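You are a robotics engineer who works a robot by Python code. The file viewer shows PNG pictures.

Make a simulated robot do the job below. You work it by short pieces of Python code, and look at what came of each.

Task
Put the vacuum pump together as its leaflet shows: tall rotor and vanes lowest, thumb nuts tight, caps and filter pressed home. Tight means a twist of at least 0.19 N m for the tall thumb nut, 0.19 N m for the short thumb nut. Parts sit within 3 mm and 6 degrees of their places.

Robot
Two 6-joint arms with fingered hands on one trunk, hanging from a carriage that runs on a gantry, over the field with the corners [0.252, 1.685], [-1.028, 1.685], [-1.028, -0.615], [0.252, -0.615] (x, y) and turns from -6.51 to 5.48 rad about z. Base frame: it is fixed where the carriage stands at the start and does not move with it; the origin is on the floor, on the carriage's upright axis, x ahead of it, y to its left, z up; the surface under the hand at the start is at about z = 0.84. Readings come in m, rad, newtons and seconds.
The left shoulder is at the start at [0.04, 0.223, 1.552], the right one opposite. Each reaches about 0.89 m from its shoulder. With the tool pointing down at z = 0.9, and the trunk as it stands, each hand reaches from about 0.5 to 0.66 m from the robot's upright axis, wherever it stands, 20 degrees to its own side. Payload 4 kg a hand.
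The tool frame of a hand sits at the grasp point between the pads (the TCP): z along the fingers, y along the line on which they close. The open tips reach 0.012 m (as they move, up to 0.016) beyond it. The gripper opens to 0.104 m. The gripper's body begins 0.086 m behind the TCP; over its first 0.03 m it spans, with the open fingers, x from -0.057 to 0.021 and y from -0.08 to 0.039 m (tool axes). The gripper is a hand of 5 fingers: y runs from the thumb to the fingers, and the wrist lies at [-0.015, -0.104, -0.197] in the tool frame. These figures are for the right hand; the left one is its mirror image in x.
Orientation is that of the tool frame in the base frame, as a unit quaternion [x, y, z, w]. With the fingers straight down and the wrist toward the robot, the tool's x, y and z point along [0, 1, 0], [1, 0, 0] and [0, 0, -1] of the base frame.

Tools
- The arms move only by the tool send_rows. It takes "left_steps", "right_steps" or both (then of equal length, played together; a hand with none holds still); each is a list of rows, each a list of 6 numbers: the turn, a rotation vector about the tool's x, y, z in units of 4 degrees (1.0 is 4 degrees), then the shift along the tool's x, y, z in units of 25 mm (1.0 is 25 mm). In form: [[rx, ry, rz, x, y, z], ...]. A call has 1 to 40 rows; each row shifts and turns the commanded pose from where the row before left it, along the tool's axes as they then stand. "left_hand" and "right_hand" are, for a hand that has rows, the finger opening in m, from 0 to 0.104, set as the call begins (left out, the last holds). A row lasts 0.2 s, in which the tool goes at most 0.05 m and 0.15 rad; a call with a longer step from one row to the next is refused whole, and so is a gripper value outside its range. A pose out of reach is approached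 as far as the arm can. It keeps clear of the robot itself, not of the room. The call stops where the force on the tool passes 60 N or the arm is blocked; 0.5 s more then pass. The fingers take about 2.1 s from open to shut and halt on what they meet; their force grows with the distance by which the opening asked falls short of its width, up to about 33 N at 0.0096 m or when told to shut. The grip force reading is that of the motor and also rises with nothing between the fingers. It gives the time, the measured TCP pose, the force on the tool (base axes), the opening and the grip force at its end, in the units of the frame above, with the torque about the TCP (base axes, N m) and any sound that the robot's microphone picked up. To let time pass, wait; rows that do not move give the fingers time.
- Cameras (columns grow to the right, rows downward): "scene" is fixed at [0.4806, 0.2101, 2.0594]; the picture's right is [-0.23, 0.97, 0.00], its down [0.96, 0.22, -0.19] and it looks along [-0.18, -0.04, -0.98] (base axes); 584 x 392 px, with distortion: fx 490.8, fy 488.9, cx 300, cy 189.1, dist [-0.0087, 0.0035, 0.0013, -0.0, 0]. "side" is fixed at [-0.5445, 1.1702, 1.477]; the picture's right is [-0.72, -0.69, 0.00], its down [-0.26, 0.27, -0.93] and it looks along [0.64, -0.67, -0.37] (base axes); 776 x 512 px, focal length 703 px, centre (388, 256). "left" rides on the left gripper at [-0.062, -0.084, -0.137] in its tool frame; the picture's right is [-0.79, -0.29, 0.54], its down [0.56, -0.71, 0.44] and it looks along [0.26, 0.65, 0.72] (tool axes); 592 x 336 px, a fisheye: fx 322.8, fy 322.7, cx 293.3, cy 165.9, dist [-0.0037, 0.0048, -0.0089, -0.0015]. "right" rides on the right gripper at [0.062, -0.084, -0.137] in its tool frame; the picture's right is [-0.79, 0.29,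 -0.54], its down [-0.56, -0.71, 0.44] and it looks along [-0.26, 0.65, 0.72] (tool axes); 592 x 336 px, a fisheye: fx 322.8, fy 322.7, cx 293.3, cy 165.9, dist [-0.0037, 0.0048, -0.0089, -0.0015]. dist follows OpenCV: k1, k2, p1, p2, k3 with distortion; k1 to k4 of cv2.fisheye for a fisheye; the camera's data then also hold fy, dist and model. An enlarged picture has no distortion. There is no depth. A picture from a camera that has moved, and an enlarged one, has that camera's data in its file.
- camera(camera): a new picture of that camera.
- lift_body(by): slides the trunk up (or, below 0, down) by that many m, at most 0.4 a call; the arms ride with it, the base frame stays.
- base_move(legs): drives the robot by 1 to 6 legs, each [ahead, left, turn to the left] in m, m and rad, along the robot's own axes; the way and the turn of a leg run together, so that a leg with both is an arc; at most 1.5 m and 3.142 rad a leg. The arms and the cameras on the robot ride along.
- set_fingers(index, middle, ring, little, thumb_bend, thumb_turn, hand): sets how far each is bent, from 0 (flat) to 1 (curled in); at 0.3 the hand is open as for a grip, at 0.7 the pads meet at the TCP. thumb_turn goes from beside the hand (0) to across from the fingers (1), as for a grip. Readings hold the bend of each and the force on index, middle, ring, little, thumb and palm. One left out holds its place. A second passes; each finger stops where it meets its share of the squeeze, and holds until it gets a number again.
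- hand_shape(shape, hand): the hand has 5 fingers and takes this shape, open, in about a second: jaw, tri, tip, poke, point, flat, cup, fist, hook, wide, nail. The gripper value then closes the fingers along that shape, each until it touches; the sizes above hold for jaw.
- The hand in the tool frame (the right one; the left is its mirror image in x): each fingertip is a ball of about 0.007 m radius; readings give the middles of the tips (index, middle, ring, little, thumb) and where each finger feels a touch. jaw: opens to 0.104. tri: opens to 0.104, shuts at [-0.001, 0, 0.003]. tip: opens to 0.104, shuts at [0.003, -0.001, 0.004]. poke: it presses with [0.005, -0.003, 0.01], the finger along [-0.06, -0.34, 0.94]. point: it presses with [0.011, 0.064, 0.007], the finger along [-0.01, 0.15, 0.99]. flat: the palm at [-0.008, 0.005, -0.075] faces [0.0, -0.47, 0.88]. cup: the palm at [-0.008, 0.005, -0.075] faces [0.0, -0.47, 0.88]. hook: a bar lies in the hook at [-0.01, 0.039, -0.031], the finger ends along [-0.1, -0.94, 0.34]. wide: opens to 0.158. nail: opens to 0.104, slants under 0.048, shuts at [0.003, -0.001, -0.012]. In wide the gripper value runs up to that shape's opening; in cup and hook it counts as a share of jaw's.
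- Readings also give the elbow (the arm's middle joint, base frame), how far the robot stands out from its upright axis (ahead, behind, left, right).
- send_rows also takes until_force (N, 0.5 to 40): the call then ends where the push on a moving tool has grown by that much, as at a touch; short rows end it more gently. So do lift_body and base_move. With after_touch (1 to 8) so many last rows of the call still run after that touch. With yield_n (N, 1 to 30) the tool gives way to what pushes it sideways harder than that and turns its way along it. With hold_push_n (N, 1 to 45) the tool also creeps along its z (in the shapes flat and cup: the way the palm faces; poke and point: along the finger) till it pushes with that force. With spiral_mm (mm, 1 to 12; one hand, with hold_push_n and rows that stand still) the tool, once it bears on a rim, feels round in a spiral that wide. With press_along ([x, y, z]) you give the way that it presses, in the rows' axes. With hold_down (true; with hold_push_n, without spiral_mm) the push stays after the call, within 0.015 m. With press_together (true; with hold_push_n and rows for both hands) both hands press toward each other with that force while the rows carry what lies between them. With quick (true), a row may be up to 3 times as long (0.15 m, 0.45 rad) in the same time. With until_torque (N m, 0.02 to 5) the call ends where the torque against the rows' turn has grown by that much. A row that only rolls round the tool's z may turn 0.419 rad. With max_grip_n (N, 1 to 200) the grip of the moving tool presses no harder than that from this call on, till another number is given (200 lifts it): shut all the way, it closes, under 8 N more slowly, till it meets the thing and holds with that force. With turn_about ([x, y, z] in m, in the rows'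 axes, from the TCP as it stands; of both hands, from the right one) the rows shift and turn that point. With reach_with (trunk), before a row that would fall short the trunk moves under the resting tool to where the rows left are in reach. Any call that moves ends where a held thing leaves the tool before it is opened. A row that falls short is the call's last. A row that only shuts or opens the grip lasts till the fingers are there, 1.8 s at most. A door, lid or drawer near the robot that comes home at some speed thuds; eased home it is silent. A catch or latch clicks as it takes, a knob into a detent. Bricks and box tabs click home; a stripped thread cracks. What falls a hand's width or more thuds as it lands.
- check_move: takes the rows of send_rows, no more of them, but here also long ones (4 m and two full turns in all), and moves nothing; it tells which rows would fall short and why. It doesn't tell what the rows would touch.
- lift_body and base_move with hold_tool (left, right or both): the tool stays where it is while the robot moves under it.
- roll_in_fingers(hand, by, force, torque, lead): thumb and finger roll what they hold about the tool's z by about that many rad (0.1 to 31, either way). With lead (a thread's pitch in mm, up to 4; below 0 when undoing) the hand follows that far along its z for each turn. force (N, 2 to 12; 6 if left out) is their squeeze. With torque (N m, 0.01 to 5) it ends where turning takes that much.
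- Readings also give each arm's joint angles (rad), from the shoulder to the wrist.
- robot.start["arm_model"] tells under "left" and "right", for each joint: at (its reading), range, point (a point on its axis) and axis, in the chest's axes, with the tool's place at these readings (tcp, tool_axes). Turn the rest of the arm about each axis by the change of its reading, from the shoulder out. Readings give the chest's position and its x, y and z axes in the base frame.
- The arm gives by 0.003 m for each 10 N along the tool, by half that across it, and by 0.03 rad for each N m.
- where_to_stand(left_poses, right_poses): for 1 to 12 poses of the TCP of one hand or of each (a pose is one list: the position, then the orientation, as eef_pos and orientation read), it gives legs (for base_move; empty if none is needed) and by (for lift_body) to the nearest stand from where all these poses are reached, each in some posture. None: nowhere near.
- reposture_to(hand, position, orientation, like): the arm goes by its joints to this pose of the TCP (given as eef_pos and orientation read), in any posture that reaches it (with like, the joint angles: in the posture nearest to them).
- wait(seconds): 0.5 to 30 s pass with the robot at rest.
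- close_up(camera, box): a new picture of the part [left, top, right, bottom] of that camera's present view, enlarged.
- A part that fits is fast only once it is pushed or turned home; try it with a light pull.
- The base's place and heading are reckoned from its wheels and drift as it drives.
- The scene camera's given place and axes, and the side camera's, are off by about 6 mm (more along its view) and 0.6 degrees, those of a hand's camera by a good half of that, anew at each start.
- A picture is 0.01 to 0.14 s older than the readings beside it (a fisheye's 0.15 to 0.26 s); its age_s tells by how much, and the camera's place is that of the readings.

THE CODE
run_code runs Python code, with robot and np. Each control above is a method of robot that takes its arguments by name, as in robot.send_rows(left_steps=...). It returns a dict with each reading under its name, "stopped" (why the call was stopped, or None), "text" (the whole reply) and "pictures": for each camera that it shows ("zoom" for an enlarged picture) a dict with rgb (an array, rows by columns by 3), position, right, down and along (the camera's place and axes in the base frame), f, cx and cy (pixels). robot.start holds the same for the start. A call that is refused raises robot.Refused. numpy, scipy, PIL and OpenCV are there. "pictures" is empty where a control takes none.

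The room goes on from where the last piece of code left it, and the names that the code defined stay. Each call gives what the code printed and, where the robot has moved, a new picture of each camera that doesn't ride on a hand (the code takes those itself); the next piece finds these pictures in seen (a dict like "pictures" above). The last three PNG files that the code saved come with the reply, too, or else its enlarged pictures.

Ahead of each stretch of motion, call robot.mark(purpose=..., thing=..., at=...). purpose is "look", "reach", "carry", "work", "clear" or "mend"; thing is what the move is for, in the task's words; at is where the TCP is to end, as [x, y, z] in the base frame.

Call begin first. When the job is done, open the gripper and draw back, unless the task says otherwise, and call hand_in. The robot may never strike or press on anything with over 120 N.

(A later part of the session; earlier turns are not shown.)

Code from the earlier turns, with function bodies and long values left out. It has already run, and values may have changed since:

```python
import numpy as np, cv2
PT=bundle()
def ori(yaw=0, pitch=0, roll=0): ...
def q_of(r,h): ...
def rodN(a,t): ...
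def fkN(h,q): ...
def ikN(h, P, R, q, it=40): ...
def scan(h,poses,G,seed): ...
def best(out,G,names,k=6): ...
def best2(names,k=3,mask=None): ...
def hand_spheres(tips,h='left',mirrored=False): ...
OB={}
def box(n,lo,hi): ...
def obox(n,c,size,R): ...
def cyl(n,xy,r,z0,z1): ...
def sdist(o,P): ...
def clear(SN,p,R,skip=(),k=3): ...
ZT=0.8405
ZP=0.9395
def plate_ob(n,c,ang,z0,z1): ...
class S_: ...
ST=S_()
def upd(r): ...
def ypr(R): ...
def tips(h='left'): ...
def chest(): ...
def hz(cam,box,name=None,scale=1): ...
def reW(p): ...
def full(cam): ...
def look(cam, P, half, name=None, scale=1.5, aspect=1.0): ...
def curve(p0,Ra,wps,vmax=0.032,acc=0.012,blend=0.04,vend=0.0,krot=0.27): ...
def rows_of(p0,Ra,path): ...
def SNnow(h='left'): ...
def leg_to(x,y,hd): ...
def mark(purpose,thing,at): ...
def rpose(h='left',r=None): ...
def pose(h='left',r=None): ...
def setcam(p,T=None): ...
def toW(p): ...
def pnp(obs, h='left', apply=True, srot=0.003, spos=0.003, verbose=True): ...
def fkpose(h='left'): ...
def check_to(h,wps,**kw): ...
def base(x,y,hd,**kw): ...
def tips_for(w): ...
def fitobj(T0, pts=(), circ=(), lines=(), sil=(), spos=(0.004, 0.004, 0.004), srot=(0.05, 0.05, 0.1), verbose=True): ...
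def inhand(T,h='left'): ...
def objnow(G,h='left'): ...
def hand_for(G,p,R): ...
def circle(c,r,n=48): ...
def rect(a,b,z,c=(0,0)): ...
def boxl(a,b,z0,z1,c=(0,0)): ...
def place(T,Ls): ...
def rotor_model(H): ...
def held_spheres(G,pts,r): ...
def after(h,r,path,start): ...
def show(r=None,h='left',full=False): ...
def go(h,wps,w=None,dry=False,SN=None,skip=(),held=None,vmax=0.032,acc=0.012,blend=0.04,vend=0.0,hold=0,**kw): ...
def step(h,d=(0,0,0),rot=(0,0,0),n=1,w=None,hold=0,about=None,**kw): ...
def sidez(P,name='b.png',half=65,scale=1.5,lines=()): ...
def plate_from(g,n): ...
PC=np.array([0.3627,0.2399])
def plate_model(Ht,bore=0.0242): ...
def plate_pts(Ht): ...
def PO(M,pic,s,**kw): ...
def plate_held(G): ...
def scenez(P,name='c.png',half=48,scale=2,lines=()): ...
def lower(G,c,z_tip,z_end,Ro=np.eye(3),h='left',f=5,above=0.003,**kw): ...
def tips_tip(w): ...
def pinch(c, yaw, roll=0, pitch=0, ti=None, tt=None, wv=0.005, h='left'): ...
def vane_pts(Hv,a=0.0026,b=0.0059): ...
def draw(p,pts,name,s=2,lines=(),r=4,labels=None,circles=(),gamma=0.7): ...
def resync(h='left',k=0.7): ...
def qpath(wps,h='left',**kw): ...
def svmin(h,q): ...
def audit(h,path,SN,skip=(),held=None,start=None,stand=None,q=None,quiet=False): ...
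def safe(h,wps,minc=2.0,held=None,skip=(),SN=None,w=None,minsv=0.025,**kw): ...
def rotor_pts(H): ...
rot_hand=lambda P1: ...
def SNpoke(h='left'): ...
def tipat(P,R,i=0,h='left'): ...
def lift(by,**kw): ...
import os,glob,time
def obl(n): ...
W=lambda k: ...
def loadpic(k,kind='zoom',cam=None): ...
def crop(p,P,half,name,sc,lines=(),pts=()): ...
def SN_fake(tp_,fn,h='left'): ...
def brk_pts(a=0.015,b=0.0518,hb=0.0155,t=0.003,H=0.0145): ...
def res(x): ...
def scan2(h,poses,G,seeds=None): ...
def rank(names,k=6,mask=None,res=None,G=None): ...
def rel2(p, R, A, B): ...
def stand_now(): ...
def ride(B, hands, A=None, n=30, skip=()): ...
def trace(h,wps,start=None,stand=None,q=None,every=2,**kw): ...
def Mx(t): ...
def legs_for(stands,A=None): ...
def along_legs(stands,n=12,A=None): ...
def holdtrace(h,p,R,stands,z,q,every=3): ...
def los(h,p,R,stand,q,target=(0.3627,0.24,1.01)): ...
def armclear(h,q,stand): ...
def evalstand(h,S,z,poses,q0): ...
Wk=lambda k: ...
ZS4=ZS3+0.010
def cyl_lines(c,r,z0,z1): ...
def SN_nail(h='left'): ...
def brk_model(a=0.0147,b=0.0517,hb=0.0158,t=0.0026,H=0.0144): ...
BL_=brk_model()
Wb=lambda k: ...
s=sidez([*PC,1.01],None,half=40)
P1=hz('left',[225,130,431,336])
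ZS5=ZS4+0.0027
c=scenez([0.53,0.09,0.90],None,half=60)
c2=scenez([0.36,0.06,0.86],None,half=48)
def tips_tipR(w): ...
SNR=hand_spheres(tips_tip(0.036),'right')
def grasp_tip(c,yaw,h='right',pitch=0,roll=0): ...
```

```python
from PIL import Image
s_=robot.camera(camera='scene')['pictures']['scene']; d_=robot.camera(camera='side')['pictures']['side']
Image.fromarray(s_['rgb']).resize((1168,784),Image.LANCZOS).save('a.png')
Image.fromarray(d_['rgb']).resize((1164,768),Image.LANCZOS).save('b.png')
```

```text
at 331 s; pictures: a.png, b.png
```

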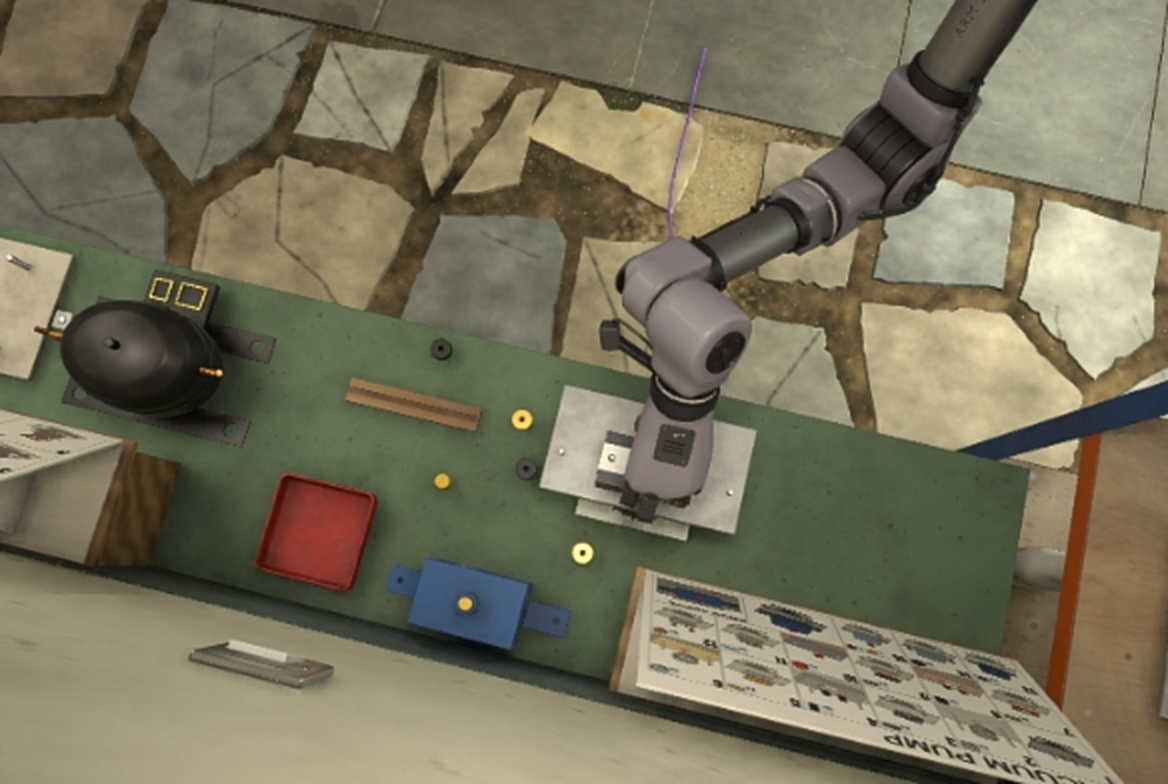

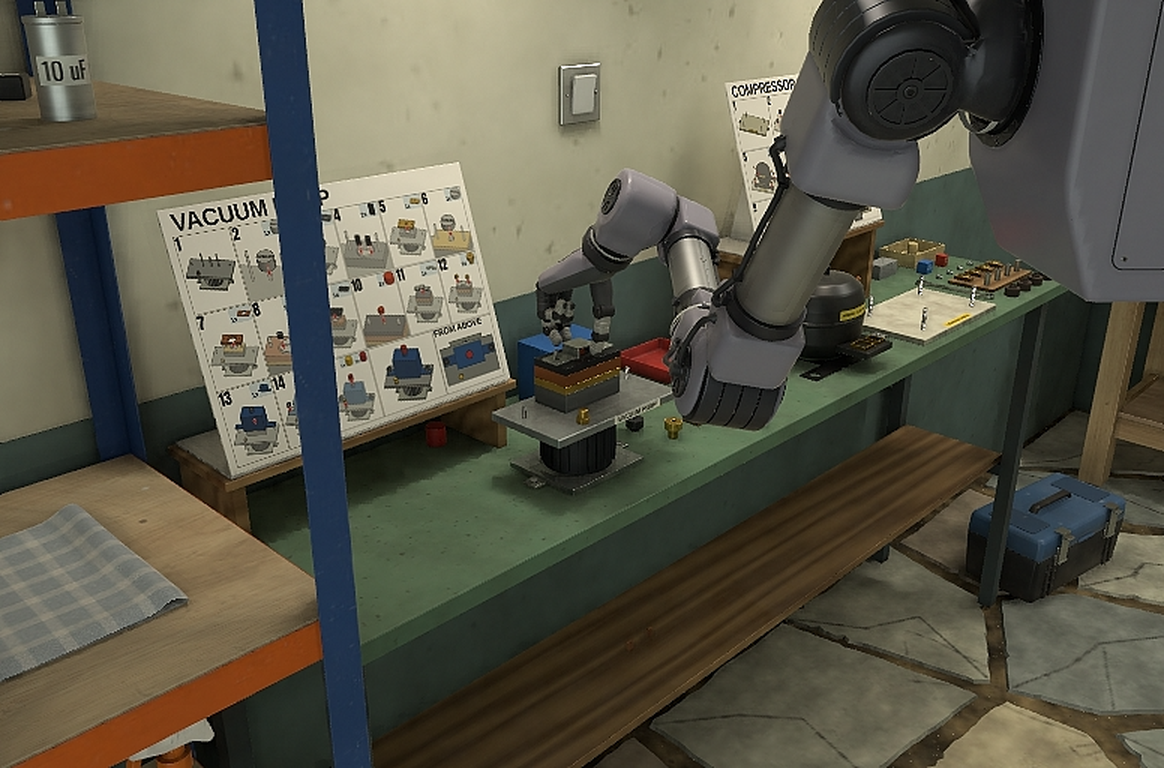

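```python
z1=robot.close_up(camera='side',box=[235,170,345,275])['pictures']['zoom']
Image.fromarray(z1['rgb']).resize((int(z1['rgb'].shape[1]*1.5),int(z1['rgb'].shape[0]*1.5)),Image.LANCZOS).save('a.png')
z2=robot.close_up(camera='side',box=[135,225,265,325])['pictures']['zoom']
Image.fromarray(z2['rgb']).resize((int(z2['rgb'].shape[1]*1.5),int(z2['rgb'].shape[0]*1.5)),Image.LANCZOS).save('b.png')
import glob; print(sorted(glob.glob('*.png'))[:80])
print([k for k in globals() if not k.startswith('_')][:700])
```

```text
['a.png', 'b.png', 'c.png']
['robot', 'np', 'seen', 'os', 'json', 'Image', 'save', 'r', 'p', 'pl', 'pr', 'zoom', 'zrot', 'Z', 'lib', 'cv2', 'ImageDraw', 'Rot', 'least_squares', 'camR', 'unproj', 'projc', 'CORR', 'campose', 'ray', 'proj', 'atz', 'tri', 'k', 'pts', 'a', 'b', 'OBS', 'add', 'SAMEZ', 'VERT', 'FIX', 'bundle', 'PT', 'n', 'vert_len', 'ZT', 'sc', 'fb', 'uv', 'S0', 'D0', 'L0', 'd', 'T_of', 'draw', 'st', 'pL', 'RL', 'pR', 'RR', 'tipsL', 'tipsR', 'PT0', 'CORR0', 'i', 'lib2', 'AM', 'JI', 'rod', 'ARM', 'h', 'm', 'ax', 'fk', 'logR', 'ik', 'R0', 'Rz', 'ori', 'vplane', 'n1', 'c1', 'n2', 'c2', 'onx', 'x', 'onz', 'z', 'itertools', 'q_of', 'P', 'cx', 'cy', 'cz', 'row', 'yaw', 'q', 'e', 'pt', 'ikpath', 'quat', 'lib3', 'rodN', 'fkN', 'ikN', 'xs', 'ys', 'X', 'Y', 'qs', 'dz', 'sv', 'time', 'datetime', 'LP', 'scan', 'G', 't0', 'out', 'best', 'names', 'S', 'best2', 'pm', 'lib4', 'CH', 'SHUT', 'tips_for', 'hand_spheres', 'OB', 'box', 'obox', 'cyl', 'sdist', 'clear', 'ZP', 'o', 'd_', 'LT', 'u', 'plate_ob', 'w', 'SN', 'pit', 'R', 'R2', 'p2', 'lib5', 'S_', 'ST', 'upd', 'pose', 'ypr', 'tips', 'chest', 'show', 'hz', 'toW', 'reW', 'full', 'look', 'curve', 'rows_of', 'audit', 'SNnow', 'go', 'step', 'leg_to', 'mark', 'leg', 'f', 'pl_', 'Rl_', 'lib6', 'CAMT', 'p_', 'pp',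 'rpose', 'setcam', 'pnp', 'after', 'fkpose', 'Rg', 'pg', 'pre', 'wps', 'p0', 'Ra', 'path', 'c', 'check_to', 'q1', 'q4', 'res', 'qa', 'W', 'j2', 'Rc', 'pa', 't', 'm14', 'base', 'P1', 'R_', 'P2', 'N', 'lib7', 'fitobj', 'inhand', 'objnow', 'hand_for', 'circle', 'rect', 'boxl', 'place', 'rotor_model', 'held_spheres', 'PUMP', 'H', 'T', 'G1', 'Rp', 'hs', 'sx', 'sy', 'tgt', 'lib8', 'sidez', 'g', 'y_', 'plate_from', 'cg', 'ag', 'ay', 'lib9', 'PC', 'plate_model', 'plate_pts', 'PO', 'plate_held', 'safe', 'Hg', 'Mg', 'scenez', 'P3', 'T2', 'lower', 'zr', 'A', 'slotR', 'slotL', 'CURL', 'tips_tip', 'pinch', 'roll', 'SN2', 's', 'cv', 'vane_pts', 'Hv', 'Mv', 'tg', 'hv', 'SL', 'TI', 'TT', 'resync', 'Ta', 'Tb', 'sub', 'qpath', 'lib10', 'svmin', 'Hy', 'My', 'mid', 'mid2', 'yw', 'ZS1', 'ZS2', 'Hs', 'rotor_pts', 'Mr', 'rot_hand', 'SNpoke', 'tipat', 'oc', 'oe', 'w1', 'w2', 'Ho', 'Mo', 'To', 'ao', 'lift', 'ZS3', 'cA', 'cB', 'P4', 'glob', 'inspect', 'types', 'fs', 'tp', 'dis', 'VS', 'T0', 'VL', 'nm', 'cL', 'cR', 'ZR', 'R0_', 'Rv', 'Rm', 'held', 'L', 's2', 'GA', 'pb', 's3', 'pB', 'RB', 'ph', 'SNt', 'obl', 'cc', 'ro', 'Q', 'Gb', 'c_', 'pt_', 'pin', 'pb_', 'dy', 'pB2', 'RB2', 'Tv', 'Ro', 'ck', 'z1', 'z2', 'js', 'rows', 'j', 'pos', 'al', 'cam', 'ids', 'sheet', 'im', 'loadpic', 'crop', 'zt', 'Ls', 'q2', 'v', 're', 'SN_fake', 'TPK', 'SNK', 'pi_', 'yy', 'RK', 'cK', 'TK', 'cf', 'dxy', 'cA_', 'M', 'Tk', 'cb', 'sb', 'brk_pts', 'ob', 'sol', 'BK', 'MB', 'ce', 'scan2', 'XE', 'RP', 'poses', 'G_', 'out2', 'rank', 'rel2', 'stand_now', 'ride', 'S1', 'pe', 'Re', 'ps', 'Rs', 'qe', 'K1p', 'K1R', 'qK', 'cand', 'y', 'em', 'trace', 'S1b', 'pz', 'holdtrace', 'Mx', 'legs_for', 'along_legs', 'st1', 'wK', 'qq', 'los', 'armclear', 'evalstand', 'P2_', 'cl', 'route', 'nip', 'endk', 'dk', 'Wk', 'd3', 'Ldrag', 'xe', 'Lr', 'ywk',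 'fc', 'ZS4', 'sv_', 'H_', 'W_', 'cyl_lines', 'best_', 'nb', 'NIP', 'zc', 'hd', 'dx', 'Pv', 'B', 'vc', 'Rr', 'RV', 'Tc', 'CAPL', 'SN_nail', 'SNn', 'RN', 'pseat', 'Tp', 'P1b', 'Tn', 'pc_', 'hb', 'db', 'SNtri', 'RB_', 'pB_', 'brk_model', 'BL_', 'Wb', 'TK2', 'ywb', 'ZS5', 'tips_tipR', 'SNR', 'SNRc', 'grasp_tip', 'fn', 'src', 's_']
at 331 s; pictures: a.png, b.png
```

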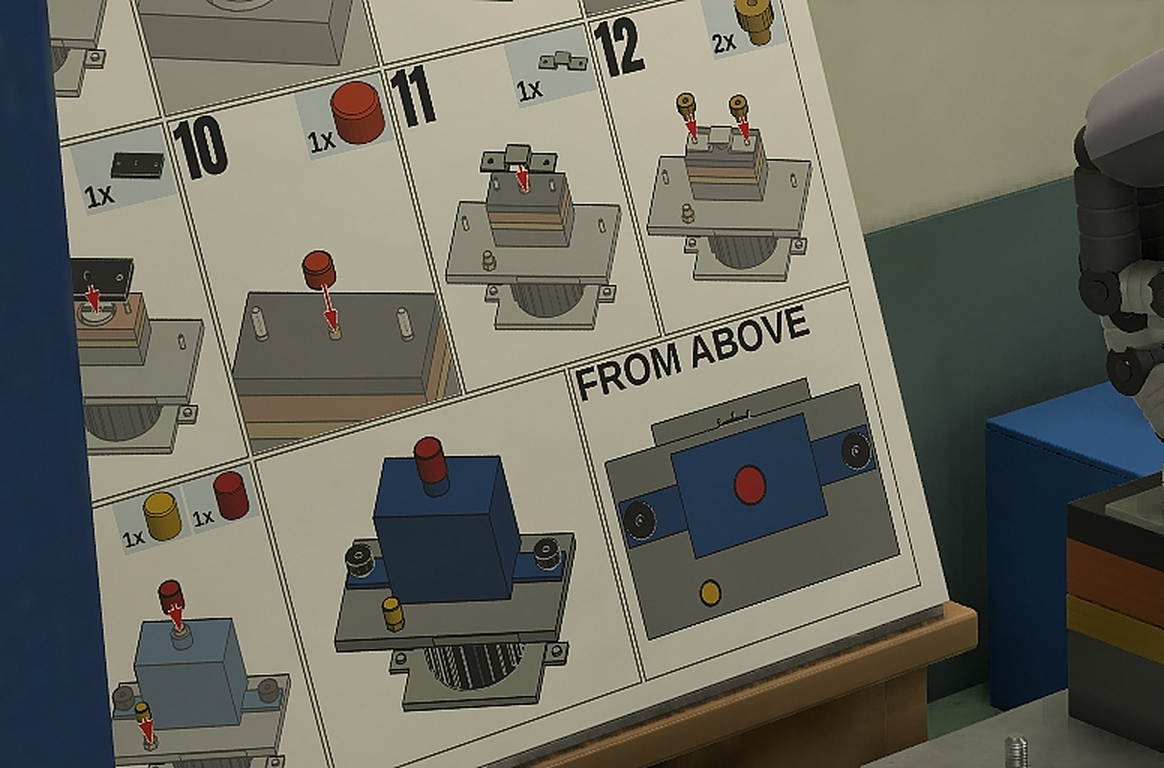

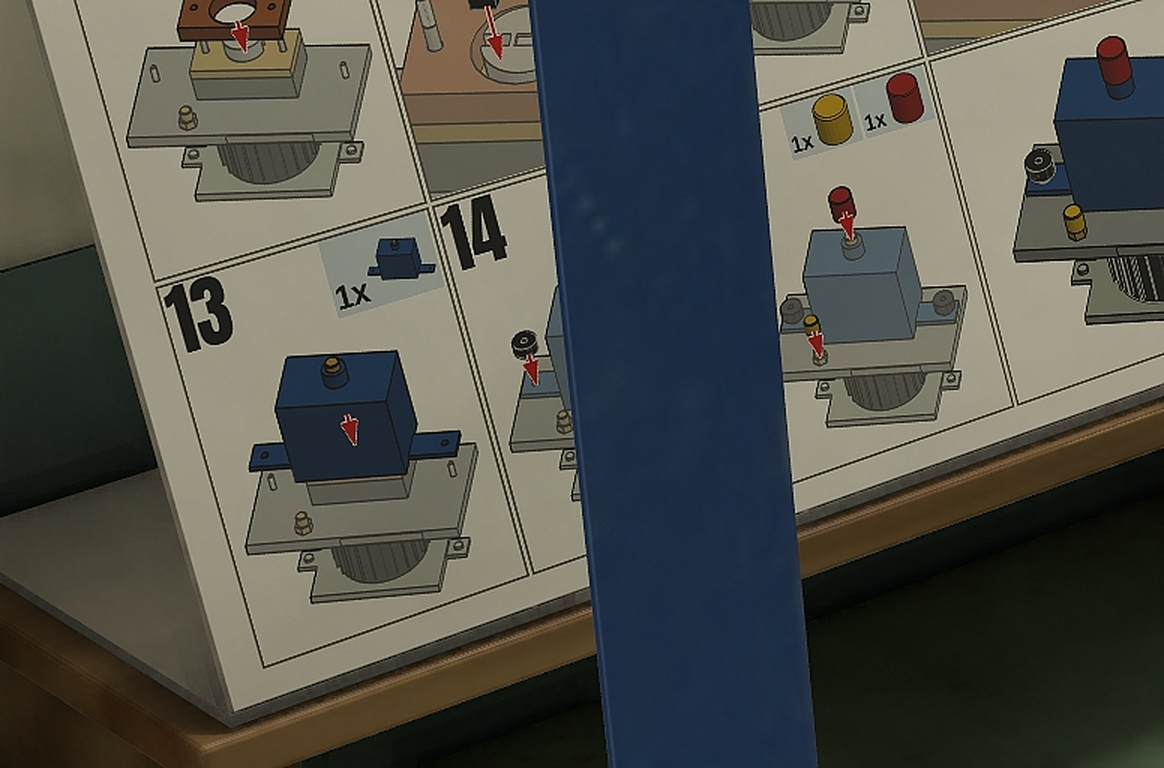

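```python
print({k:np.round(v,4) for k,v in PT.items() if k.startswith('b')})
cz=scenez((0.552,0.081,0.92),None,50); draw(cz,[],'a.png',2)
sz=sidez((0.552,0.081,0.92),None,45); draw(sz,[],'b.png',1.5)
box('blue',(0.552-0.0365,0.081-0.0595,ZT),(0.552+0.0365,0.081+0.0595,0.937)); cyl('bnip',(0.552,0.081),0.013,0.937,0.9615)
for yaw,pit,ro in [(0,0,0),(0,5,0),(20,0,0),(30,0,10),(30,0,-10),(45,0,15),(45,0,-15),(60,0,20),(60,0,-20),(90,0,20),(90,0,-20),(75,0,15),(75,0,-15),(-30,0,0)]:
    p,R=grasp_tip((0.552,0.081,0.947),yaw,'right',pit,ro)
    print(yaw,pit,ro,'z axis',np.round(R[:,2],2),'y',np.round(R[:,1],2),clear(SNR,p,R,skip=('bnip',)))
```

```text
{'bLB': array([0.5842, 0.1398, 0.9369]), 'bLF': array([0.5111, 0.1392, 0.9371]), 'bRB': array([0.584 , 0.0206, 0.9372]), 'bRF': array([0.5111, 0.0205, 0.937 ]), 'bhL': array([0.5476, 0.1782, 0.845 ]), 'bhR': array([ 0.5477, -0.0177,  0.8451]), 'bnip': array([0.5475, 0.08  , 0.9615]), 'brc1': array([0.4488, 0.5443, 0.8426]), 'brh1': array([0.4441, 0.5258, 0.8436]), 'bLFb': array([0.5111, 0.1392, 0.8405]), 'bRFb': array([0.5111, 0.0205, 0.8405])}
0 0 0 z axis [ 0.  0. -1.] y [1. 0. 0.] [(2.6, 'blue', 'iT'), (2.6, 'wall', 'i1'), (99.1, 'table', 'iT')]
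0 5 0 z axis [ 0.09  0.   -1.  ] y [1.   0.   0.09] [(0.8, 'blue', 'tT'), (6.1, 'wall', 'i1'), (91.4, 'stack', 'cam')]
20 0 0 z axis [ 0.  0. -1.] y [0.94 0.34 0.  ] [(0.3, 'wall', 'r0'), (2.6, 'blue', 'iT'), (99.1, 'table', 'iT')]
30 0 10 z axis [-0.09  0.15 -0.98] y [0.87 0.5  0.  ] [(-12.0, 'wall', 'l0'), (2.4, 'blue', 'tT'), (98.9, 'table', 'tT')]
30 0 -10 z axis [ 0.09 -0.15 -0.98] y [0.87 0.5  0.  ] [(1.8, 'blue', 'iT'), (2.3, 'wall', 'l0'), (98.3, 'stack', 'cam')]
45 0 15 z axis [-0.18  0.18 -0.97] y [0.71 0.71 0.  ] [(-25.6, 'wall', 'l0'), (2.1, 'blue', 'tT'), (98.6, 'table', 'tT')]
45 0 -15 z axis [ 0.18 -0.18 -0.97] y [0.71 0.71 0.  ] [(1.4, 'blue', 'iT'), (4.6, 'wall', 'l0'), (97.9, 'table', 'iT')]
60 0 20 z axis [-0.3   0.17 -0.94] y [0.5  0.87 0.  ] [(-36.3, 'wall', 'l0'), (1.7, 'blue', 'tT'), (98.2, 'table', 'tT')]
60 0 -20 z axis [ 0.3  -0.17 -0.94] y [0.5  0.87 0.  ] [(1.1, 'blue', 'iT'), (10.7, 'wall', 'l1'), (97.6, 'table', 'iT')]
90 0 20 z axis [-0.34  0.   -0.94] y [0. 1. 0.] [(-90.8, 'wall', 'wr'), (1.7, 'blue', 'tT'), (98.2, 'table', 'tT')]
90 0 -20 z axis [ 0.34 -0.   -0.94] y [0. 1. 0.] [(1.1, 'blue', 'iT'), (14.5, 'wall', 'l1'), (97.6, 'table', 'iT')]
75 0 15 z axis [-0.25  0.07 -0.97] y [0.26 0.97 0.  ] [(-45.4, 'wall', 'wr'), (2.1, 'blue', 'tT'), (98.6, 'table', 'tT')]
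75 0 -15 z axis [ 0.25 -0.07 -0.97] y [0.26 0.97 0.  ] [(1.4, 'blue', 'iT'), (6.4, 'wall', 'l1'), (97.9, 'table', 'iT')]
-30 0 0 z axis [ 0.  0. -1.] y [ 0.87 -0.5   0.  ] [(2.6, 'blue', 'iT'), (4.7, 'wall', 'i1'), (63.1, 'leaflet', 'cam')]
at 331 s; pictures: a.png, b.png
```

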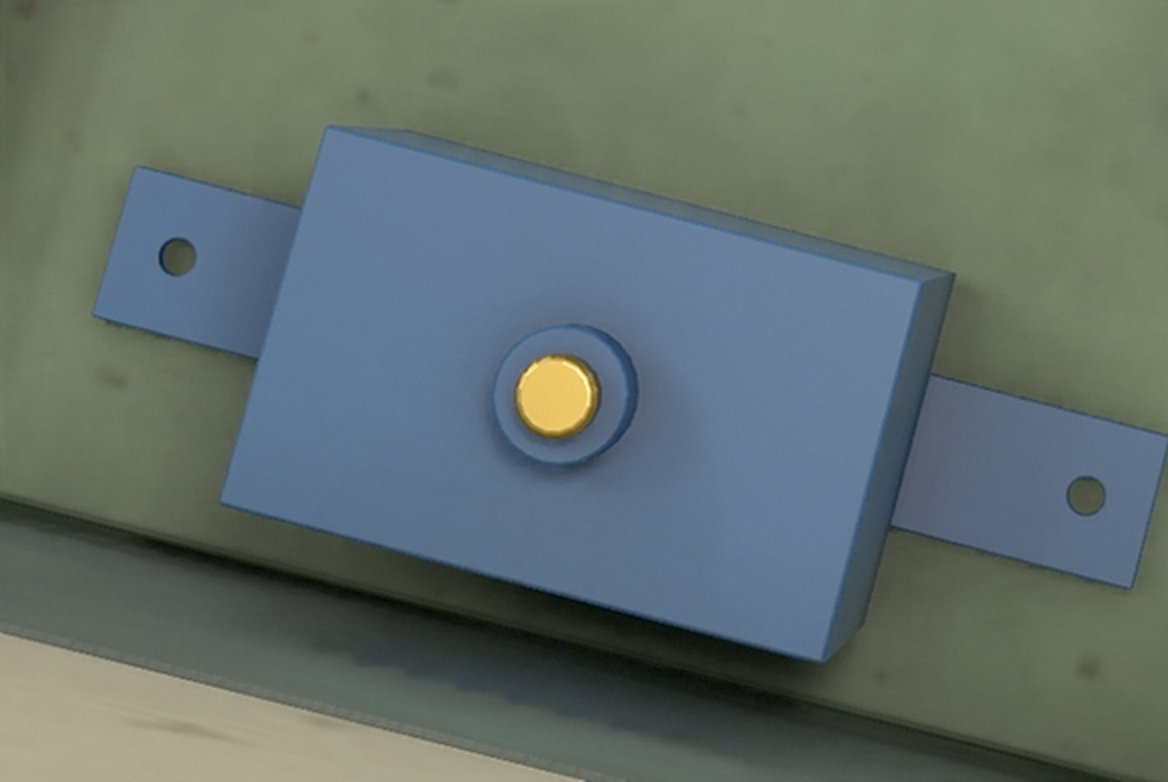

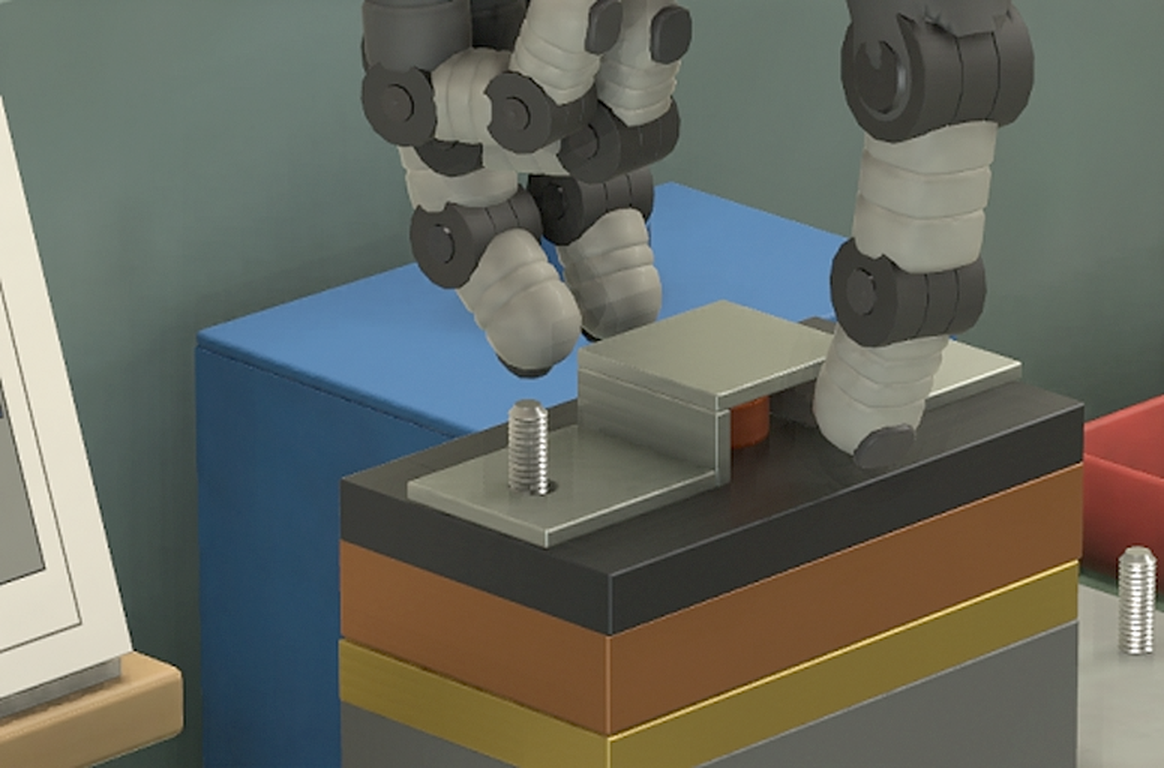

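```python
NT1=np.array([0.3265,0.0795]); NT2=np.array([0.4665,0.1905]); NS1=np.array([0.2619,-0.0437]); NS2=np.array([0.3836,0.0985]); BC=np.array([0.552,0.081])
TL=np.array([0.3627,0.2798]); TR=np.array([0.3627,0.1999]); SL_=np.array([0.3625,0.338]); SR_=np.array([0.3628,0.1421])
poses={}
for y in (0,20): poses['T1_%d'%y]=grasp_tip((*NT1,0.860),y)
for y in (70,90): poses['T2_%d'%y]=grasp_tip((*NT2,0.860),y)
for y in (0,30,60): 
    poses['tR_%d'%y]=grasp_tip((*TR,1.05),y); poses['tL_%d'%y]=grasp_tip((*TL,1.05),y)
for y in (60,90):
    poses['B_%d'%y]=grasp_tip((*BC,0.947),y,'right',0,-20); poses['Bp_%d'%y]=grasp_tip((*PC,1.16),y,'right',0,-20)
poses['S2']=grasp_tip((*NS2,0.851),0); 
for y in (-15,15): poses['sR_%d'%y]=grasp_tip((*SR_,0.96),y)
G_=np.array([(x,y,hd,z) for x in np.arange(-0.40,-0.09,0.05) for y in np.arange(-0.2,0.66,0.06) for hd in np.arange(0,81,10) for z in (1.37,1.419)])
print(len(G_)); t0=time.time()
out2=scan2('right',poses,G_,q_of(ST.last,'right')); print(time.time()-t0)
rank(['T1_0','T2_70','tR_30','tL_30','B_60','Bp_60','S2','sR_-15','sR_15'],8,res=out2,G=G_)
print()
rank(['T1_0','T2_90','tR_30','tL_60','B_90','Bp_90','S2','sR_-15','sR_15'],8,res=out2,G=G_)
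```

```text
1890
17.090448141098022
[-0.25  -0.14  80.     1.419] 0.94 {'T1_0': 1.5, 'T2_70': 0.93, 'tR_30': 1.02, 'tL_30': 1.5, 'B_60': 0.92, 'Bp_60': 1.06, 'S2': 1.5, 'sR_-15': 0.95, 'sR_15': 1.44}
[-0.25  -0.08  70.     1.419] 0.93 {'T1_0': 1.5, 'T2_70': 1.09, 'tR_30': 1.43, 'tL_30': 1.5, 'B_60': 1.27, 'Bp_60': 0.9, 'S2': 1.5, 'sR_-15': 1.11, 'sR_15': 1.5}
[-0.2   -0.14  70.     1.419] 0.92 {'T1_0': 1.08, 'T2_70': 1.34, 'tR_30': 1.41, 'tL_30': 1.03, 'B_60': 1.5, 'Bp_60': 0.89, 'S2': 1.4, 'sR_-15': 1.07, 'sR_15': 1.44}
[-0.25  -0.02  60.     1.419] 0.88 {'T1_0': 1.5, 'T2_70': 1.15, 'tR_30': 1.5, 'tL_30': 1.19, 'B_60': 1.5, 'Bp_60': 0.85, 'S2': 1.5, 'sR_-15': 1.35, 'sR_15': 1.5}
[-0.25   0.04  60.     1.419] 0.87 {'T1_0': 1.5, 'T2_70': 1.24, 'tR_30': 1.13, 'tL_30': 1.5, 'B_60': 1.23, 'Bp_60': 0.85, 'S2': 1.5, 'sR_-15': 1.31, 'sR_15': 1.5}
[-0.2   -0.2   80.     1.419] 0.87 {'T1_0': 1.48, 'T2_70': 1.17, 'tR_30': 1.41, 'tL_30': 1.5, 'B_60': 1.37, 'Bp_60': 0.88, 'S2': 1.5, 'sR_-15': 0.84, 'sR_15': 1.5}
[-0.25   0.22  40.     1.419] 0.87 {'T1_0': 1.5, 'T2_70': 1.09, 'tR_30': 1.19, 'tL_30': 1.43, 'B_60': 1.34, 'Bp_60': 0.84, 'S2': 1.5, 'sR_-15': 1.5, 'sR_15': 1.5}
[-0.2  -0.2  70.    1.37] 0.83 {'T1_0': 0.88, 'T2_70': 1.39, 'tR_30': 1.16, 'tL_30': 0.81, 'B_60': 1.5, 'Bp_60': 0.84, 'S2': 1.22, 'sR_-15': 0.85, 'sR_15': 1.17}

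[-0.2   -0.02  60.     1.419] 1.0 {'T1_0': 1.11, 'T2_90': 1.29, 'tR_30': 1.37, 'tL_60': 1.42, 'B_90': 1.25, 'Bp_90': 0.99, 'S2': 1.4, 'sR_-15': 0.97, 'sR_15': 1.44}
[-0.2   -0.14  70.     1.419] 1.0 {'T1_0': 1.08, 'T2_90': 0.97, 'tR_30': 1.41, 'tL_60': 1.5, 'B_90': 1.24, 'Bp_90': 1.16, 'S2': 1.4, 'sR_-15': 1.07, 'sR_15': 1.44}
[-0.2  -0.2  70.    1.37] 0.87 {'T1_0': 0.88, 'T2_90': 0.94, 'tR_30': 1.16, 'tL_60': 1.23, 'B_90': 1.47, 'Bp_90': 0.9, 'S2': 1.22, 'sR_-15': 0.85, 'sR_15': 1.17}
[-0.2   -0.08  70.     1.419] 0.85 {'T1_0': 1.38, 'T2_90': 1.22, 'tR_30': 1.36, 'tL_60': 1.5, 'B_90': 0.83, 'Bp_90': 0.94, 'S2': 1.5, 'sR_-15': 0.95, 'sR_15': 1.5}
[-0.2   -0.2   80.     1.419] 0.83 {'T1_0': 1.48, 'T2_90': 0.81, 'tR_30': 1.41, 'tL_60': 1.5, 'B_90': 0.88, 'Bp_90': 1.29, 'S2': 1.5, 'sR_-15': 0.84, 'sR_15': 1.5}
[-0.25  0.16 40.    1.37] 0.8 {'T1_0': 1.5, 'T2_90': 0.91, 'tR_30': 1.17, 'tL_60': 1.16, 'B_90': 1.18, 'Bp_90': 0.77, 'S2': 1.5, 'sR_-15': 1.25, 'sR_15': 1.5}
[-0.25 -0.08 60.    1.37] 0.73 {'T1_0': 1.21, 'T2_90': 0.7, 'tR_30': 1.19, 'tL_60': 1.35, 'B_90': 1.34, 'Bp_90': 0.79, 'S2': 1.45, 'sR_-15': 1.04, 'sR_15': 1.46}
[-0.15  -0.2   80.     1.419] 0.72 {'T1_0': 1.04, 'T2_90': 1.26, 'tR_30': 1.18, 'tL_60': 1.5, 'B_90': 0.83, 'Bp_90': 1.14, 'S2': 1.44, 'sR_-15': 0.7, 'sR_15': 1.5}
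at 331 s; pictures: none, as the robot has not moved
```

```python
YC=np.array([0.4225,0.0024]); IN=np.array([0.2997,0.295])
SNL=hand_spheres(tips_tip(0.036),'left'); SNLc=hand_spheres(tips_tip(0.028),'left')
OBs=dict(OB)
box('cover',(PC[0]-0.0365,PC[1]-0.0595,ZP),(PC[0]+0.0365,PC[1]+0.0595,ZP+0.0965)); OB.pop('blue'); OB.pop('bnip')
for yaw in (-45,-30,-15,0,15,30,45):
    print('sL',yaw,clear(SNL,*grasp_tip((*SL_,0.954),yaw,'left'),skip=('sstudL','plate'),k=2),' sR',clear(SNR,*grasp_tip((*SR_,0.954),yaw,'right'),skip=('sstudR','plate'),k=2))
for yaw in (0,15,30,45,60,75,90):
    print('inlet',yaw,clear(SNLc,*grasp_tip((*IN,0.959),yaw,'left'),skip=('inlet',),k=2))
OB.clear(); OB.update(OBs)
posesL={}
for y in (0,30): posesL['S1_%d'%y]=grasp_tip((*NS1,0.851),y,'left'); posesL['Y_%d'%y]=grasp_tip((*YC,0.851),y,'left')
for y in (-15,20): posesL['sL_%d'%y]=grasp_tip((*SL_,0.96),y,'left')
for y in (45,60): posesL['in_%d'%y]=grasp_tip((*IN,0.96),y,'left')
posesL['up']=grasp_tip((0.26,0.2,1.02),20,'left')
GL=np.array([(x,y,hd,z) for x in np.arange(-0.40,-0.04,0.05) for y in np.arange(-0.6,0.3,0.06) for hd in np.arange(-60,21,10) for z in (1.37,1.419)])
outL=scan2('left',posesL,GL,q_of(ST.last,'left'))
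rank(['S1_0','Y_0','sL_-15','sL_20','in_45','up'],8,res=outL,G=GL)
```

```text
sL -45 [(-4.7, 'cover', 'i1'), (3.0, 'stack', 'i1')]  sR [(0.9, 'cover', 't0'), (13.7, 'stack', 't1')]
sL -30 [(2.5, 'cover', 'i1'), (10.3, 'stack', 'i1')]  sR [(6.4, 'cover', 't0'), (19.2, 'stack', 't1')]
sL -15 [(11.1, 'cover', 'i0'), (19.5, 'stack', 'i0')]  sR [(13.1, 'cover', 't0'), (25.6, 'stack', 't1')]
sL 0 [(18.4, 'cover', 'i0'), (29.4, 'stack', 'i0')]  sR [(18.1, 'cover', 'i0'), (29.0, 'stack', 'i0')]
sL 15 [(13.4, 'cover', 't0'), (26.0, 'stack', 't1')]  sR [(10.8, 'cover', 'i0'), (19.2, 'stack', 'i0')]
sL 30 [(6.7, 'cover', 't0'), (19.6, 'stack', 't1')]  sR [(2.2, 'cover', 'i1'), (10.0, 'stack', 'i1')]
sL 45 [(1.2, 'cover', 't0'), (14.1, 'brk', 't1')]  sR [(-5.0, 'cover', 'i1'), (2.6, 'stack', 'i1')]
inlet 0 [(-21.2, 'cover', 'i1'), (-13.2, 'stack', 'i1')]
inlet 15 [(-15.3, 'cover', 'i0'), (-3.7, 'stack', 'i1')]
inlet 30 [(-7.0, 'cover', 'i0'), (5.4, 'stack', 'i0')]
inlet 45 [(0.2, 'cover', 'i0'), (11.9, 'plate', 'iT')]
inlet 60 [(5.1, 'cover', 'palm'), (11.9, 'plate', 'iT')]
inlet 75 [(9.4, 'cover', 'palm'), (11.9, 'plate', 'iT')]
inlet 90 [(9.7, 'cover', 't0'), (11.9, 'plate', 'iT')]
[ -0.35   -0.06  -30.      1.419] 0.61 {'S1_0': 0.59, 'Y_0': 0.78, 'sL_-15': 0.95, 'sL_20': 1.29, 'in_45': 1.4, 'up': 0.77}
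[ -0.25   -0.24  -10.      1.419] 0.56 {'S1_0': 0.54, 'Y_0': 0.99, 'sL_-15': 0.63, 'sL_20': 1.27, 'in_45': 1.5, 'up': 0.78}
[ -0.35  -0.18 -20.     1.37] 0.47 {'S1_0': 0.87, 'Y_0': 1.01, 'sL_-15': 0.52, 'sL_20': 1.11, 'in_45': 1.39, 'up': 0.46}
[ -0.35  -0.12 -20.     1.37] 0.41 {'S1_0': 0.39, 'Y_0': 0.91, 'sL_-15': 1.02, 'sL_20': 1.42, 'in_45': 1.5, 'up': 1.11}
[-0.2  -0.3   0.    1.37] 0.41 {'S1_0': 0.44, 'Y_0': 0.81, 'sL_-15': 0.39, 'sL_20': 1.29, 'in_45': 1.5, 'up': 0.75}
[ -0.35    0.06  -40.      1.419] 0.38 {'S1_0': 0.44, 'Y_0': 0.79, 'sL_-15': 0.37, 'sL_20': 0.95, 'in_45': 1.23, 'up': 0.93}
[-0.15  -0.3    0.     1.419] 0.28 {'S1_0': 0.45, 'Y_0': 0.82, 'sL_-15': 0.76, 'sL_20': 1.37, 'in_45': 1.5, 'up': 0.26}
[ -0.3    -0.12  -20.      1.419] 0.28 {'S1_0': 0.25, 'Y_0': 0.91, 'sL_-15': 1.13, 'sL_20': 1.5, 'in_45': 1.5, 'up': 1.03}
at 331 s; pictures: none, as the robot has not moved
```

```python
poses={}
poses['T1']=grasp_tip((*NT1,0.860),15); poses['T1u']=grasp_tip((*NT1,0.98),15)
poses['T2']=grasp_tip((*NT2,0.860),80); poses['T2u']=grasp_tip((*NT2,1.06),80)
for y in (20,60): 
    poses['tR_%d'%y]=grasp_tip((*TR,1.03),y); poses['tL_%d'%y]=grasp_tip((*TL,1.03),y)
poses['B']=grasp_tip((*BC,0.947),75,'right',0,-20); poses['Bu']=grasp_tip((0.5,0.1,1.16),75,'right',0,-20); poses['Bp']=grasp_tip((*PC,1.16),75,'right',0,-20); poses['Bd']=grasp_tip((*PC,1.046),75,'right',0,-20)
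poses['S2']=grasp_tip((*NS2,0.851),0); poses['S2u']=grasp_tip((*NS2,1.0),0)
for y in (-15,15): poses['sR_%d'%y]=grasp_tip((*SR_,0.955),y)
G_=np.array([(x,y,hd,1.419) for x in np.arange(-0.30,-0.14,0.02) for y in np.arange(-0.12,0.33,0.03) for hd in np.arange(30,71,5)])
out2=scan2('right',poses,G_,q_of(ST.last,'right'))
rank(list(poses),6,res=out2,G=G_); print(); rank(list(poses),4,mask=G_[:,2]<=45,res=out2,G=G_)
pl0,Rl0=pose('left')
trace('left',[(pl0+[0,0,0.06],ori(0)),((0.225,0.234,1.08),ori(0))],every=2)
```

```text
[-0.26   0.06  50.     1.419] 0.72 {'T1': 1.5, 'T1u': 1.36, 'T2': 0.7, 'T2u': 1.5, 'tR_20': 1.41, 'tL_20': 0.73, 'tR_60': 1.5, 'tL_60': 1.46, 'B': 1.33, 'Bu': 0.78, 'Bp': 0.96, 'Bd': 1.49, 'S2': 1.5, 'S2u': 1.5, 'sR_-15': 1.19, 'sR_15': 1.5}
[-0.24  -0.06  60.     1.419] 0.68 {'T1': 1.38, 'T1u': 1.5, 'T2': 0.84, 'T2u': 1.5, 'tR_20': 1.2, 'tL_20': 0.72, 'tR_60': 1.5, 'tL_60': 1.36, 'B': 1.45, 'Bu': 0.66, 'Bp': 1.01, 'Bd': 1.28, 'S2': 1.41, 'S2u': 1.41, 'sR_-15': 1.03, 'sR_15': 1.43}
[-0.22  -0.12  65.     1.419] 0.67 {'T1': 1.2, 'T1u': 1.48, 'T2': 0.92, 'T2u': 1.5, 'tR_20': 1.1, 'tL_20': 0.72, 'tR_60': 1.5, 'tL_60': 1.3, 'B': 1.5, 'Bu': 0.65, 'Bp': 1.07, 'Bd': 1.18, 'S2': 1.3, 'S2u': 1.27, 'sR_-15': 0.95, 'sR_15': 1.29}
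[-0.26   0.12  45.     1.419] 0.64 {'T1': 1.5, 'T1u': 1.22, 'T2': 0.67, 'T2u': 1.5, 'tR_20': 1.5, 'tL_20': 0.74, 'tR_60': 1.5, 'tL_60': 1.5, 'B': 1.27, 'Bu': 0.61, 'Bp': 0.97, 'Bd': 1.5, 'S2': 1.5, 'S2u': 1.5, 'sR_-15': 1.28, 'sR_15': 1.5}
[-0.26   0.    55.     1.419] 0.63 {'T1': 1.5, 'T1u': 1.5, 'T2': 0.6, 'T2u': 1.5, 'tR_20': 1.35, 'tL_20': 0.77, 'tR_60': 1.5, 'tL_60': 1.45, 'B': 1.35, 'Bu': 0.78, 'Bp': 1.02, 'Bd': 1.43, 'S2': 1.5, 'S2u': 1.5, 'sR_-15': 1.16, 'sR_15': 1.5}
[-0.24   0.18  40.     1.419] 0.61 {'T1': 1.5, 'T1u': 0.99, 'T2': 0.95, 'T2u': 1.5, 'tR_20': 1.5, 'tL_20': 0.67, 'tR_60': 1.46, 'tL_60': 1.5, 'B': 1.32, 'Bu': 0.59, 'Bp': 0.95, 'Bd': 1.47, 'S2': 1.5, 'S2u': 1.42, 'sR_-15': 1.32, 'sR_15': 1.5}

[-0.26   0.12  45.     1.419] 0.64 {'T1': 1.5, 'T1u': 1.22, 'T2': 0.67, 'T2u': 1.5, 'tR_20': 1.5, 'tL_20': 0.74, 'tR_60': 1.5, 'tL_60': 1.5, 'B': 1.27, 'Bu': 0.61, 'Bp': 0.97, 'Bd': 1.5, 'S2': 1.5, 'S2u': 1.5, 'sR_-15': 1.28, 'sR_15': 1.5}
[-0.24   0.18  40.     1.419] 0.61 {'T1': 1.5, 'T1u': 0.99, 'T2': 0.95, 'T2u': 1.5, 'tR_20': 1.5, 'tL_20': 0.67, 'tR_60': 1.46, 'tL_60': 1.5, 'B': 1.32, 'Bu': 0.59, 'Bp': 0.95, 'Bd': 1.47, 'S2': 1.5, 'S2u': 1.42, 'sR_-15': 1.32, 'sR_15': 1.5}
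[-0.24   0.12  45.     1.419] 0.61 {'T1': 1.5, 'T1u': 1.17, 'T2': 1.05, 'T2u': 1.5, 'tR_20': 1.39, 'tL_20': 0.59, 'tR_60': 1.5, 'tL_60': 1.42, 'B': 1.4, 'Bu': 0.58, 'Bp': 0.83, 'Bd': 1.49, 'S2': 1.5, 'S2u': 1.5, 'sR_-15': 1.16, 'sR_15': 1.5}
[-0.26   0.09  45.     1.419] 0.48 {'T1': 1.5, 'T1u': 1.47, 'T2': 0.49, 'T2u': 1.5, 'tR_20': 1.19, 'tL_20': 0.52, 'tR_60': 1.5, 'tL_60': 1.24, 'B': 1.31, 'Bu': 0.46, 'Bp': 0.88, 'Bd': 1.27, 'S2': 1.47, 'S2u': 1.5, 'sR_-15': 1.03, 'sR_15': 1.5}
0 [0.362 0.237 1.024] [-1.  1.  1.] [ 0.37  0.22  1.55 -0.23 -1.42  0.7 ] e 0.0000 m 0.39 sv 0.138 elbow [0.   0.41 1.12]
2 [0.355 0.237 1.064] [-0.  0.  0.] [ 0.4   0.23  1.64 -0.21 -1.55  0.68] e 0.0000 m 0.40 sv 0.134 elbow [0.01 0.4  1.12]
4 [0.302 0.236 1.079] [-0.  0.  0.] [ 0.33  0.14  1.84 -0.29 -1.67  0.65] e 0.0000 m 0.31 sv 0.124 elbow [-0.02  0.4   1.11]
6 [0.247 0.234 1.08 ] [-0.  0.  0.] [ 0.24  0.01  1.98 -0.42 -1.71  0.6 ] e 0.0000 m 0.18 sv 0.114 elbow [-0.07  0.38  1.09]
8 [0.225 0.234 1.08 ] [-0.  0.  0.] [ 0.21 -0.05  2.03 -0.49 -1.72  0.56] e 0.0000 m 0.12 sv 0.111 elbow [-0.1   0.37  1.09]
at 331 s; pictures: none, as the robot has not moved
```

```python
S2=(-0.25,0.07,50)
pk=np.array([0.28,0.235,1.075])
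ST.cur['right']=rpose('right')
print(evalstand('right',S2,1.419,poses,q_of(ST.last,'right')))
ride(S2,{'left':(pk,ori(0),SNnow('left')),'right':(*rpose('right'),SNnow('right'))})
mark('clear','bracket',pk)
r=safe('left',[(pl0+[0,0,0.055],Rl0),(pk,ori(0))],minc=0.5,skip=('brk','brkhat','stack'),blend=0.03)
```

```text
({'T1': 1.5, 'T1u': np.float64(1.26), 'T2': np.float64(0.94), 'T2u': 1.5, 'tR_20': np.float64(1.44), 'tL_20': np.float64(0.73), 'tR_60': 1.5, 'tL_60': 1.5, 'B': np.float64(1.37), 'Bu': np.float64(0.38), 'Bp': np.float64(0.92), 'Bd': 1.5, 'S2': 1.5, 'S2u': 1.5, 'sR_-15': np.float64(1.21), 'sR_15': 1.5}, (71.3, 'plate', 'arm', 'S2'))
left [(53.0, 'rack', 'm1'), (59.0, 'brkhat', 'mT'), (65.6, 'stack', 'mT')] mid [0.129 0.58  1.075] end [-0.205  0.697  1.075] [94. -0.  0.]
right [(64.0, 'plate', 'rT'), (118.7, 'stack', 'r2'), (136.1, 'table', 'mT')] mid [-0.043 -0.115  0.985] end [0.169 0.087 0.985] [50.   0.1 -0. ]
rows 7 ik err 0.0000 margin 0.27 dq 0.10 sv 0.121@6 clear [(31.1, 'studR', 'iT', 0), (33.7, 'studL', 'mT', 0), (69.3, 'plate', 'tT', 0), (73.4, 'inlet', 'tT', 0)] arm (173.9, 'brkhat', 'arm')
t 332.5 stop  | p [0.2812 0.2358 1.0767] ypr [ 0.16 -0.16  0.  ] F [-0.5, -0.2, -0.3] M [0.07, -0.01, 0.03] w 0.0459 ff [0.0, 0.1, 0.0, 0.0, 0.0, 0.0]
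  cur [0.28  0.235 1.075] reading-cur mm [1.2 0.8 1.7] deg [-0.    0.16  0.16]
at 332 s; pictures: scene, side
```

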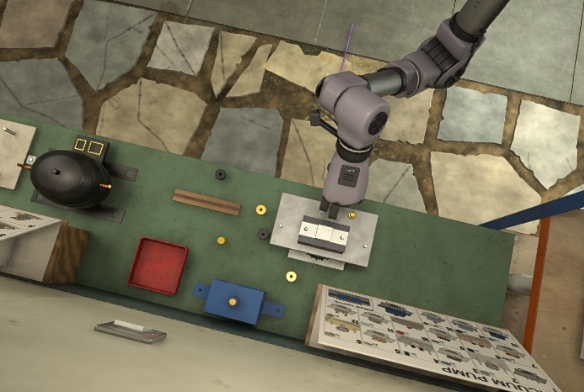

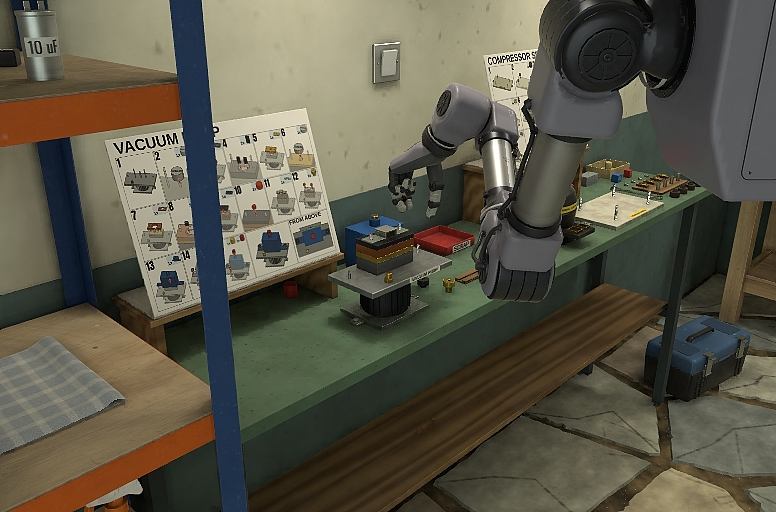

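```python
STUDS=[circle([*TL,1.018],0.003),circle([*TR,1.018],0.003),circle([*TL,ZS5],0.003),circle([*TR,ZS5],0.003)]
cz=scenez((*PC,1.01),None,40); draw(cz,[],'a.png',2,lines=STUDS)
sz=sidez((*PC,1.0),None,40); draw(sz,[],'b.png',1.5,lines=STUDS)
for S in [(-0.255,0.06,50),(-0.25,0.05,51),(-0.25,0.03,53),(-0.245,0.0,55)]:
    print(S,evalstand('right',S,1.419,poses,q_of(ST.last,'right')))
```

```text
(-0.255, 0.06, 50) ({'T1': 1.5, 'T1u': np.float64(1.36), 'T2': np.float64(0.81), 'T2u': 1.5, 'tR_20': np.float64(1.37), 'tL_20': np.float64(0.7), 'tR_60': 1.5, 'tL_60': np.float64(1.44), 'B': np.float64(1.36), 'Bu': np.float64(0.75), 'Bp': np.float64(0.92), 'Bd': np.float64(1.46), 'S2': 1.5, 'S2u': 1.5, 'sR_-15': np.float64(1.16), 'sR_15': 1.5}, (71.3, 'plate', 'arm', 'S2'))
(-0.25, 0.05, 51) ({'T1': 1.5, 'T1u': np.float64(1.34), 'T2': np.float64(0.9), 'T2u': 1.5, 'tR_20': np.float64(1.34), 'tL_20': np.float64(0.68), 'tR_60': 1.5, 'tL_60': np.float64(1.42), 'B': np.float64(1.39), 'Bu': np.float64(0.6), 'Bp': np.float64(0.9), 'Bd': np.float64(1.43), 'S2': 1.5, 'S2u': 1.5, 'sR_-15': np.float64(1.13), 'sR_15': 1.5}, (71.3, 'plate', 'arm', 'S2'))
(-0.25, 0.03, 53) ({'T1': 1.5, 'T1u': np.float64(1.37), 'T2': np.float64(0.9), 'T2u': 1.5, 'tR_20': np.float64(1.35), 'tL_20': np.float64(0.72), 'tR_60': 1.5, 'tL_60': np.float64(1.45), 'B': np.float64(1.39), 'Bu': np.float64(0.53), 'Bp': np.float64(0.93), 'Bd': np.float64(1.44), 'S2': 1.5, 'S2u': 1.5, 'sR_-15': np.float64(1.14), 'sR_15': 1.5}, (71.3, 'plate', 'arm', 'S2'))
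(-0.245, 0.0, 55) ({'T1': 1.5, 'T1u': np.float64(1.42), 'T2': np.float64(0.91), 'T2u': 1.5, 'tR_20': np.float64(1.23), 'tL_20': np.float64(0.67), 'tR_60': 1.5, 'tL_60': np.float64(1.36), 'B': np.float64(1.43), 'Bu': np.float64(0.62), 'Bp': np.float64(0.92), 'Bd': np.float64(1.32), 'S2': np.float64(1.46), 'S2u': 1.5, 'sR_-15': np.float64(1.06), 'sR_15': 1.5}, (71.3, 'plate', 'arm', 'S2'))
at 332 s; pictures: a.png, b.png
```

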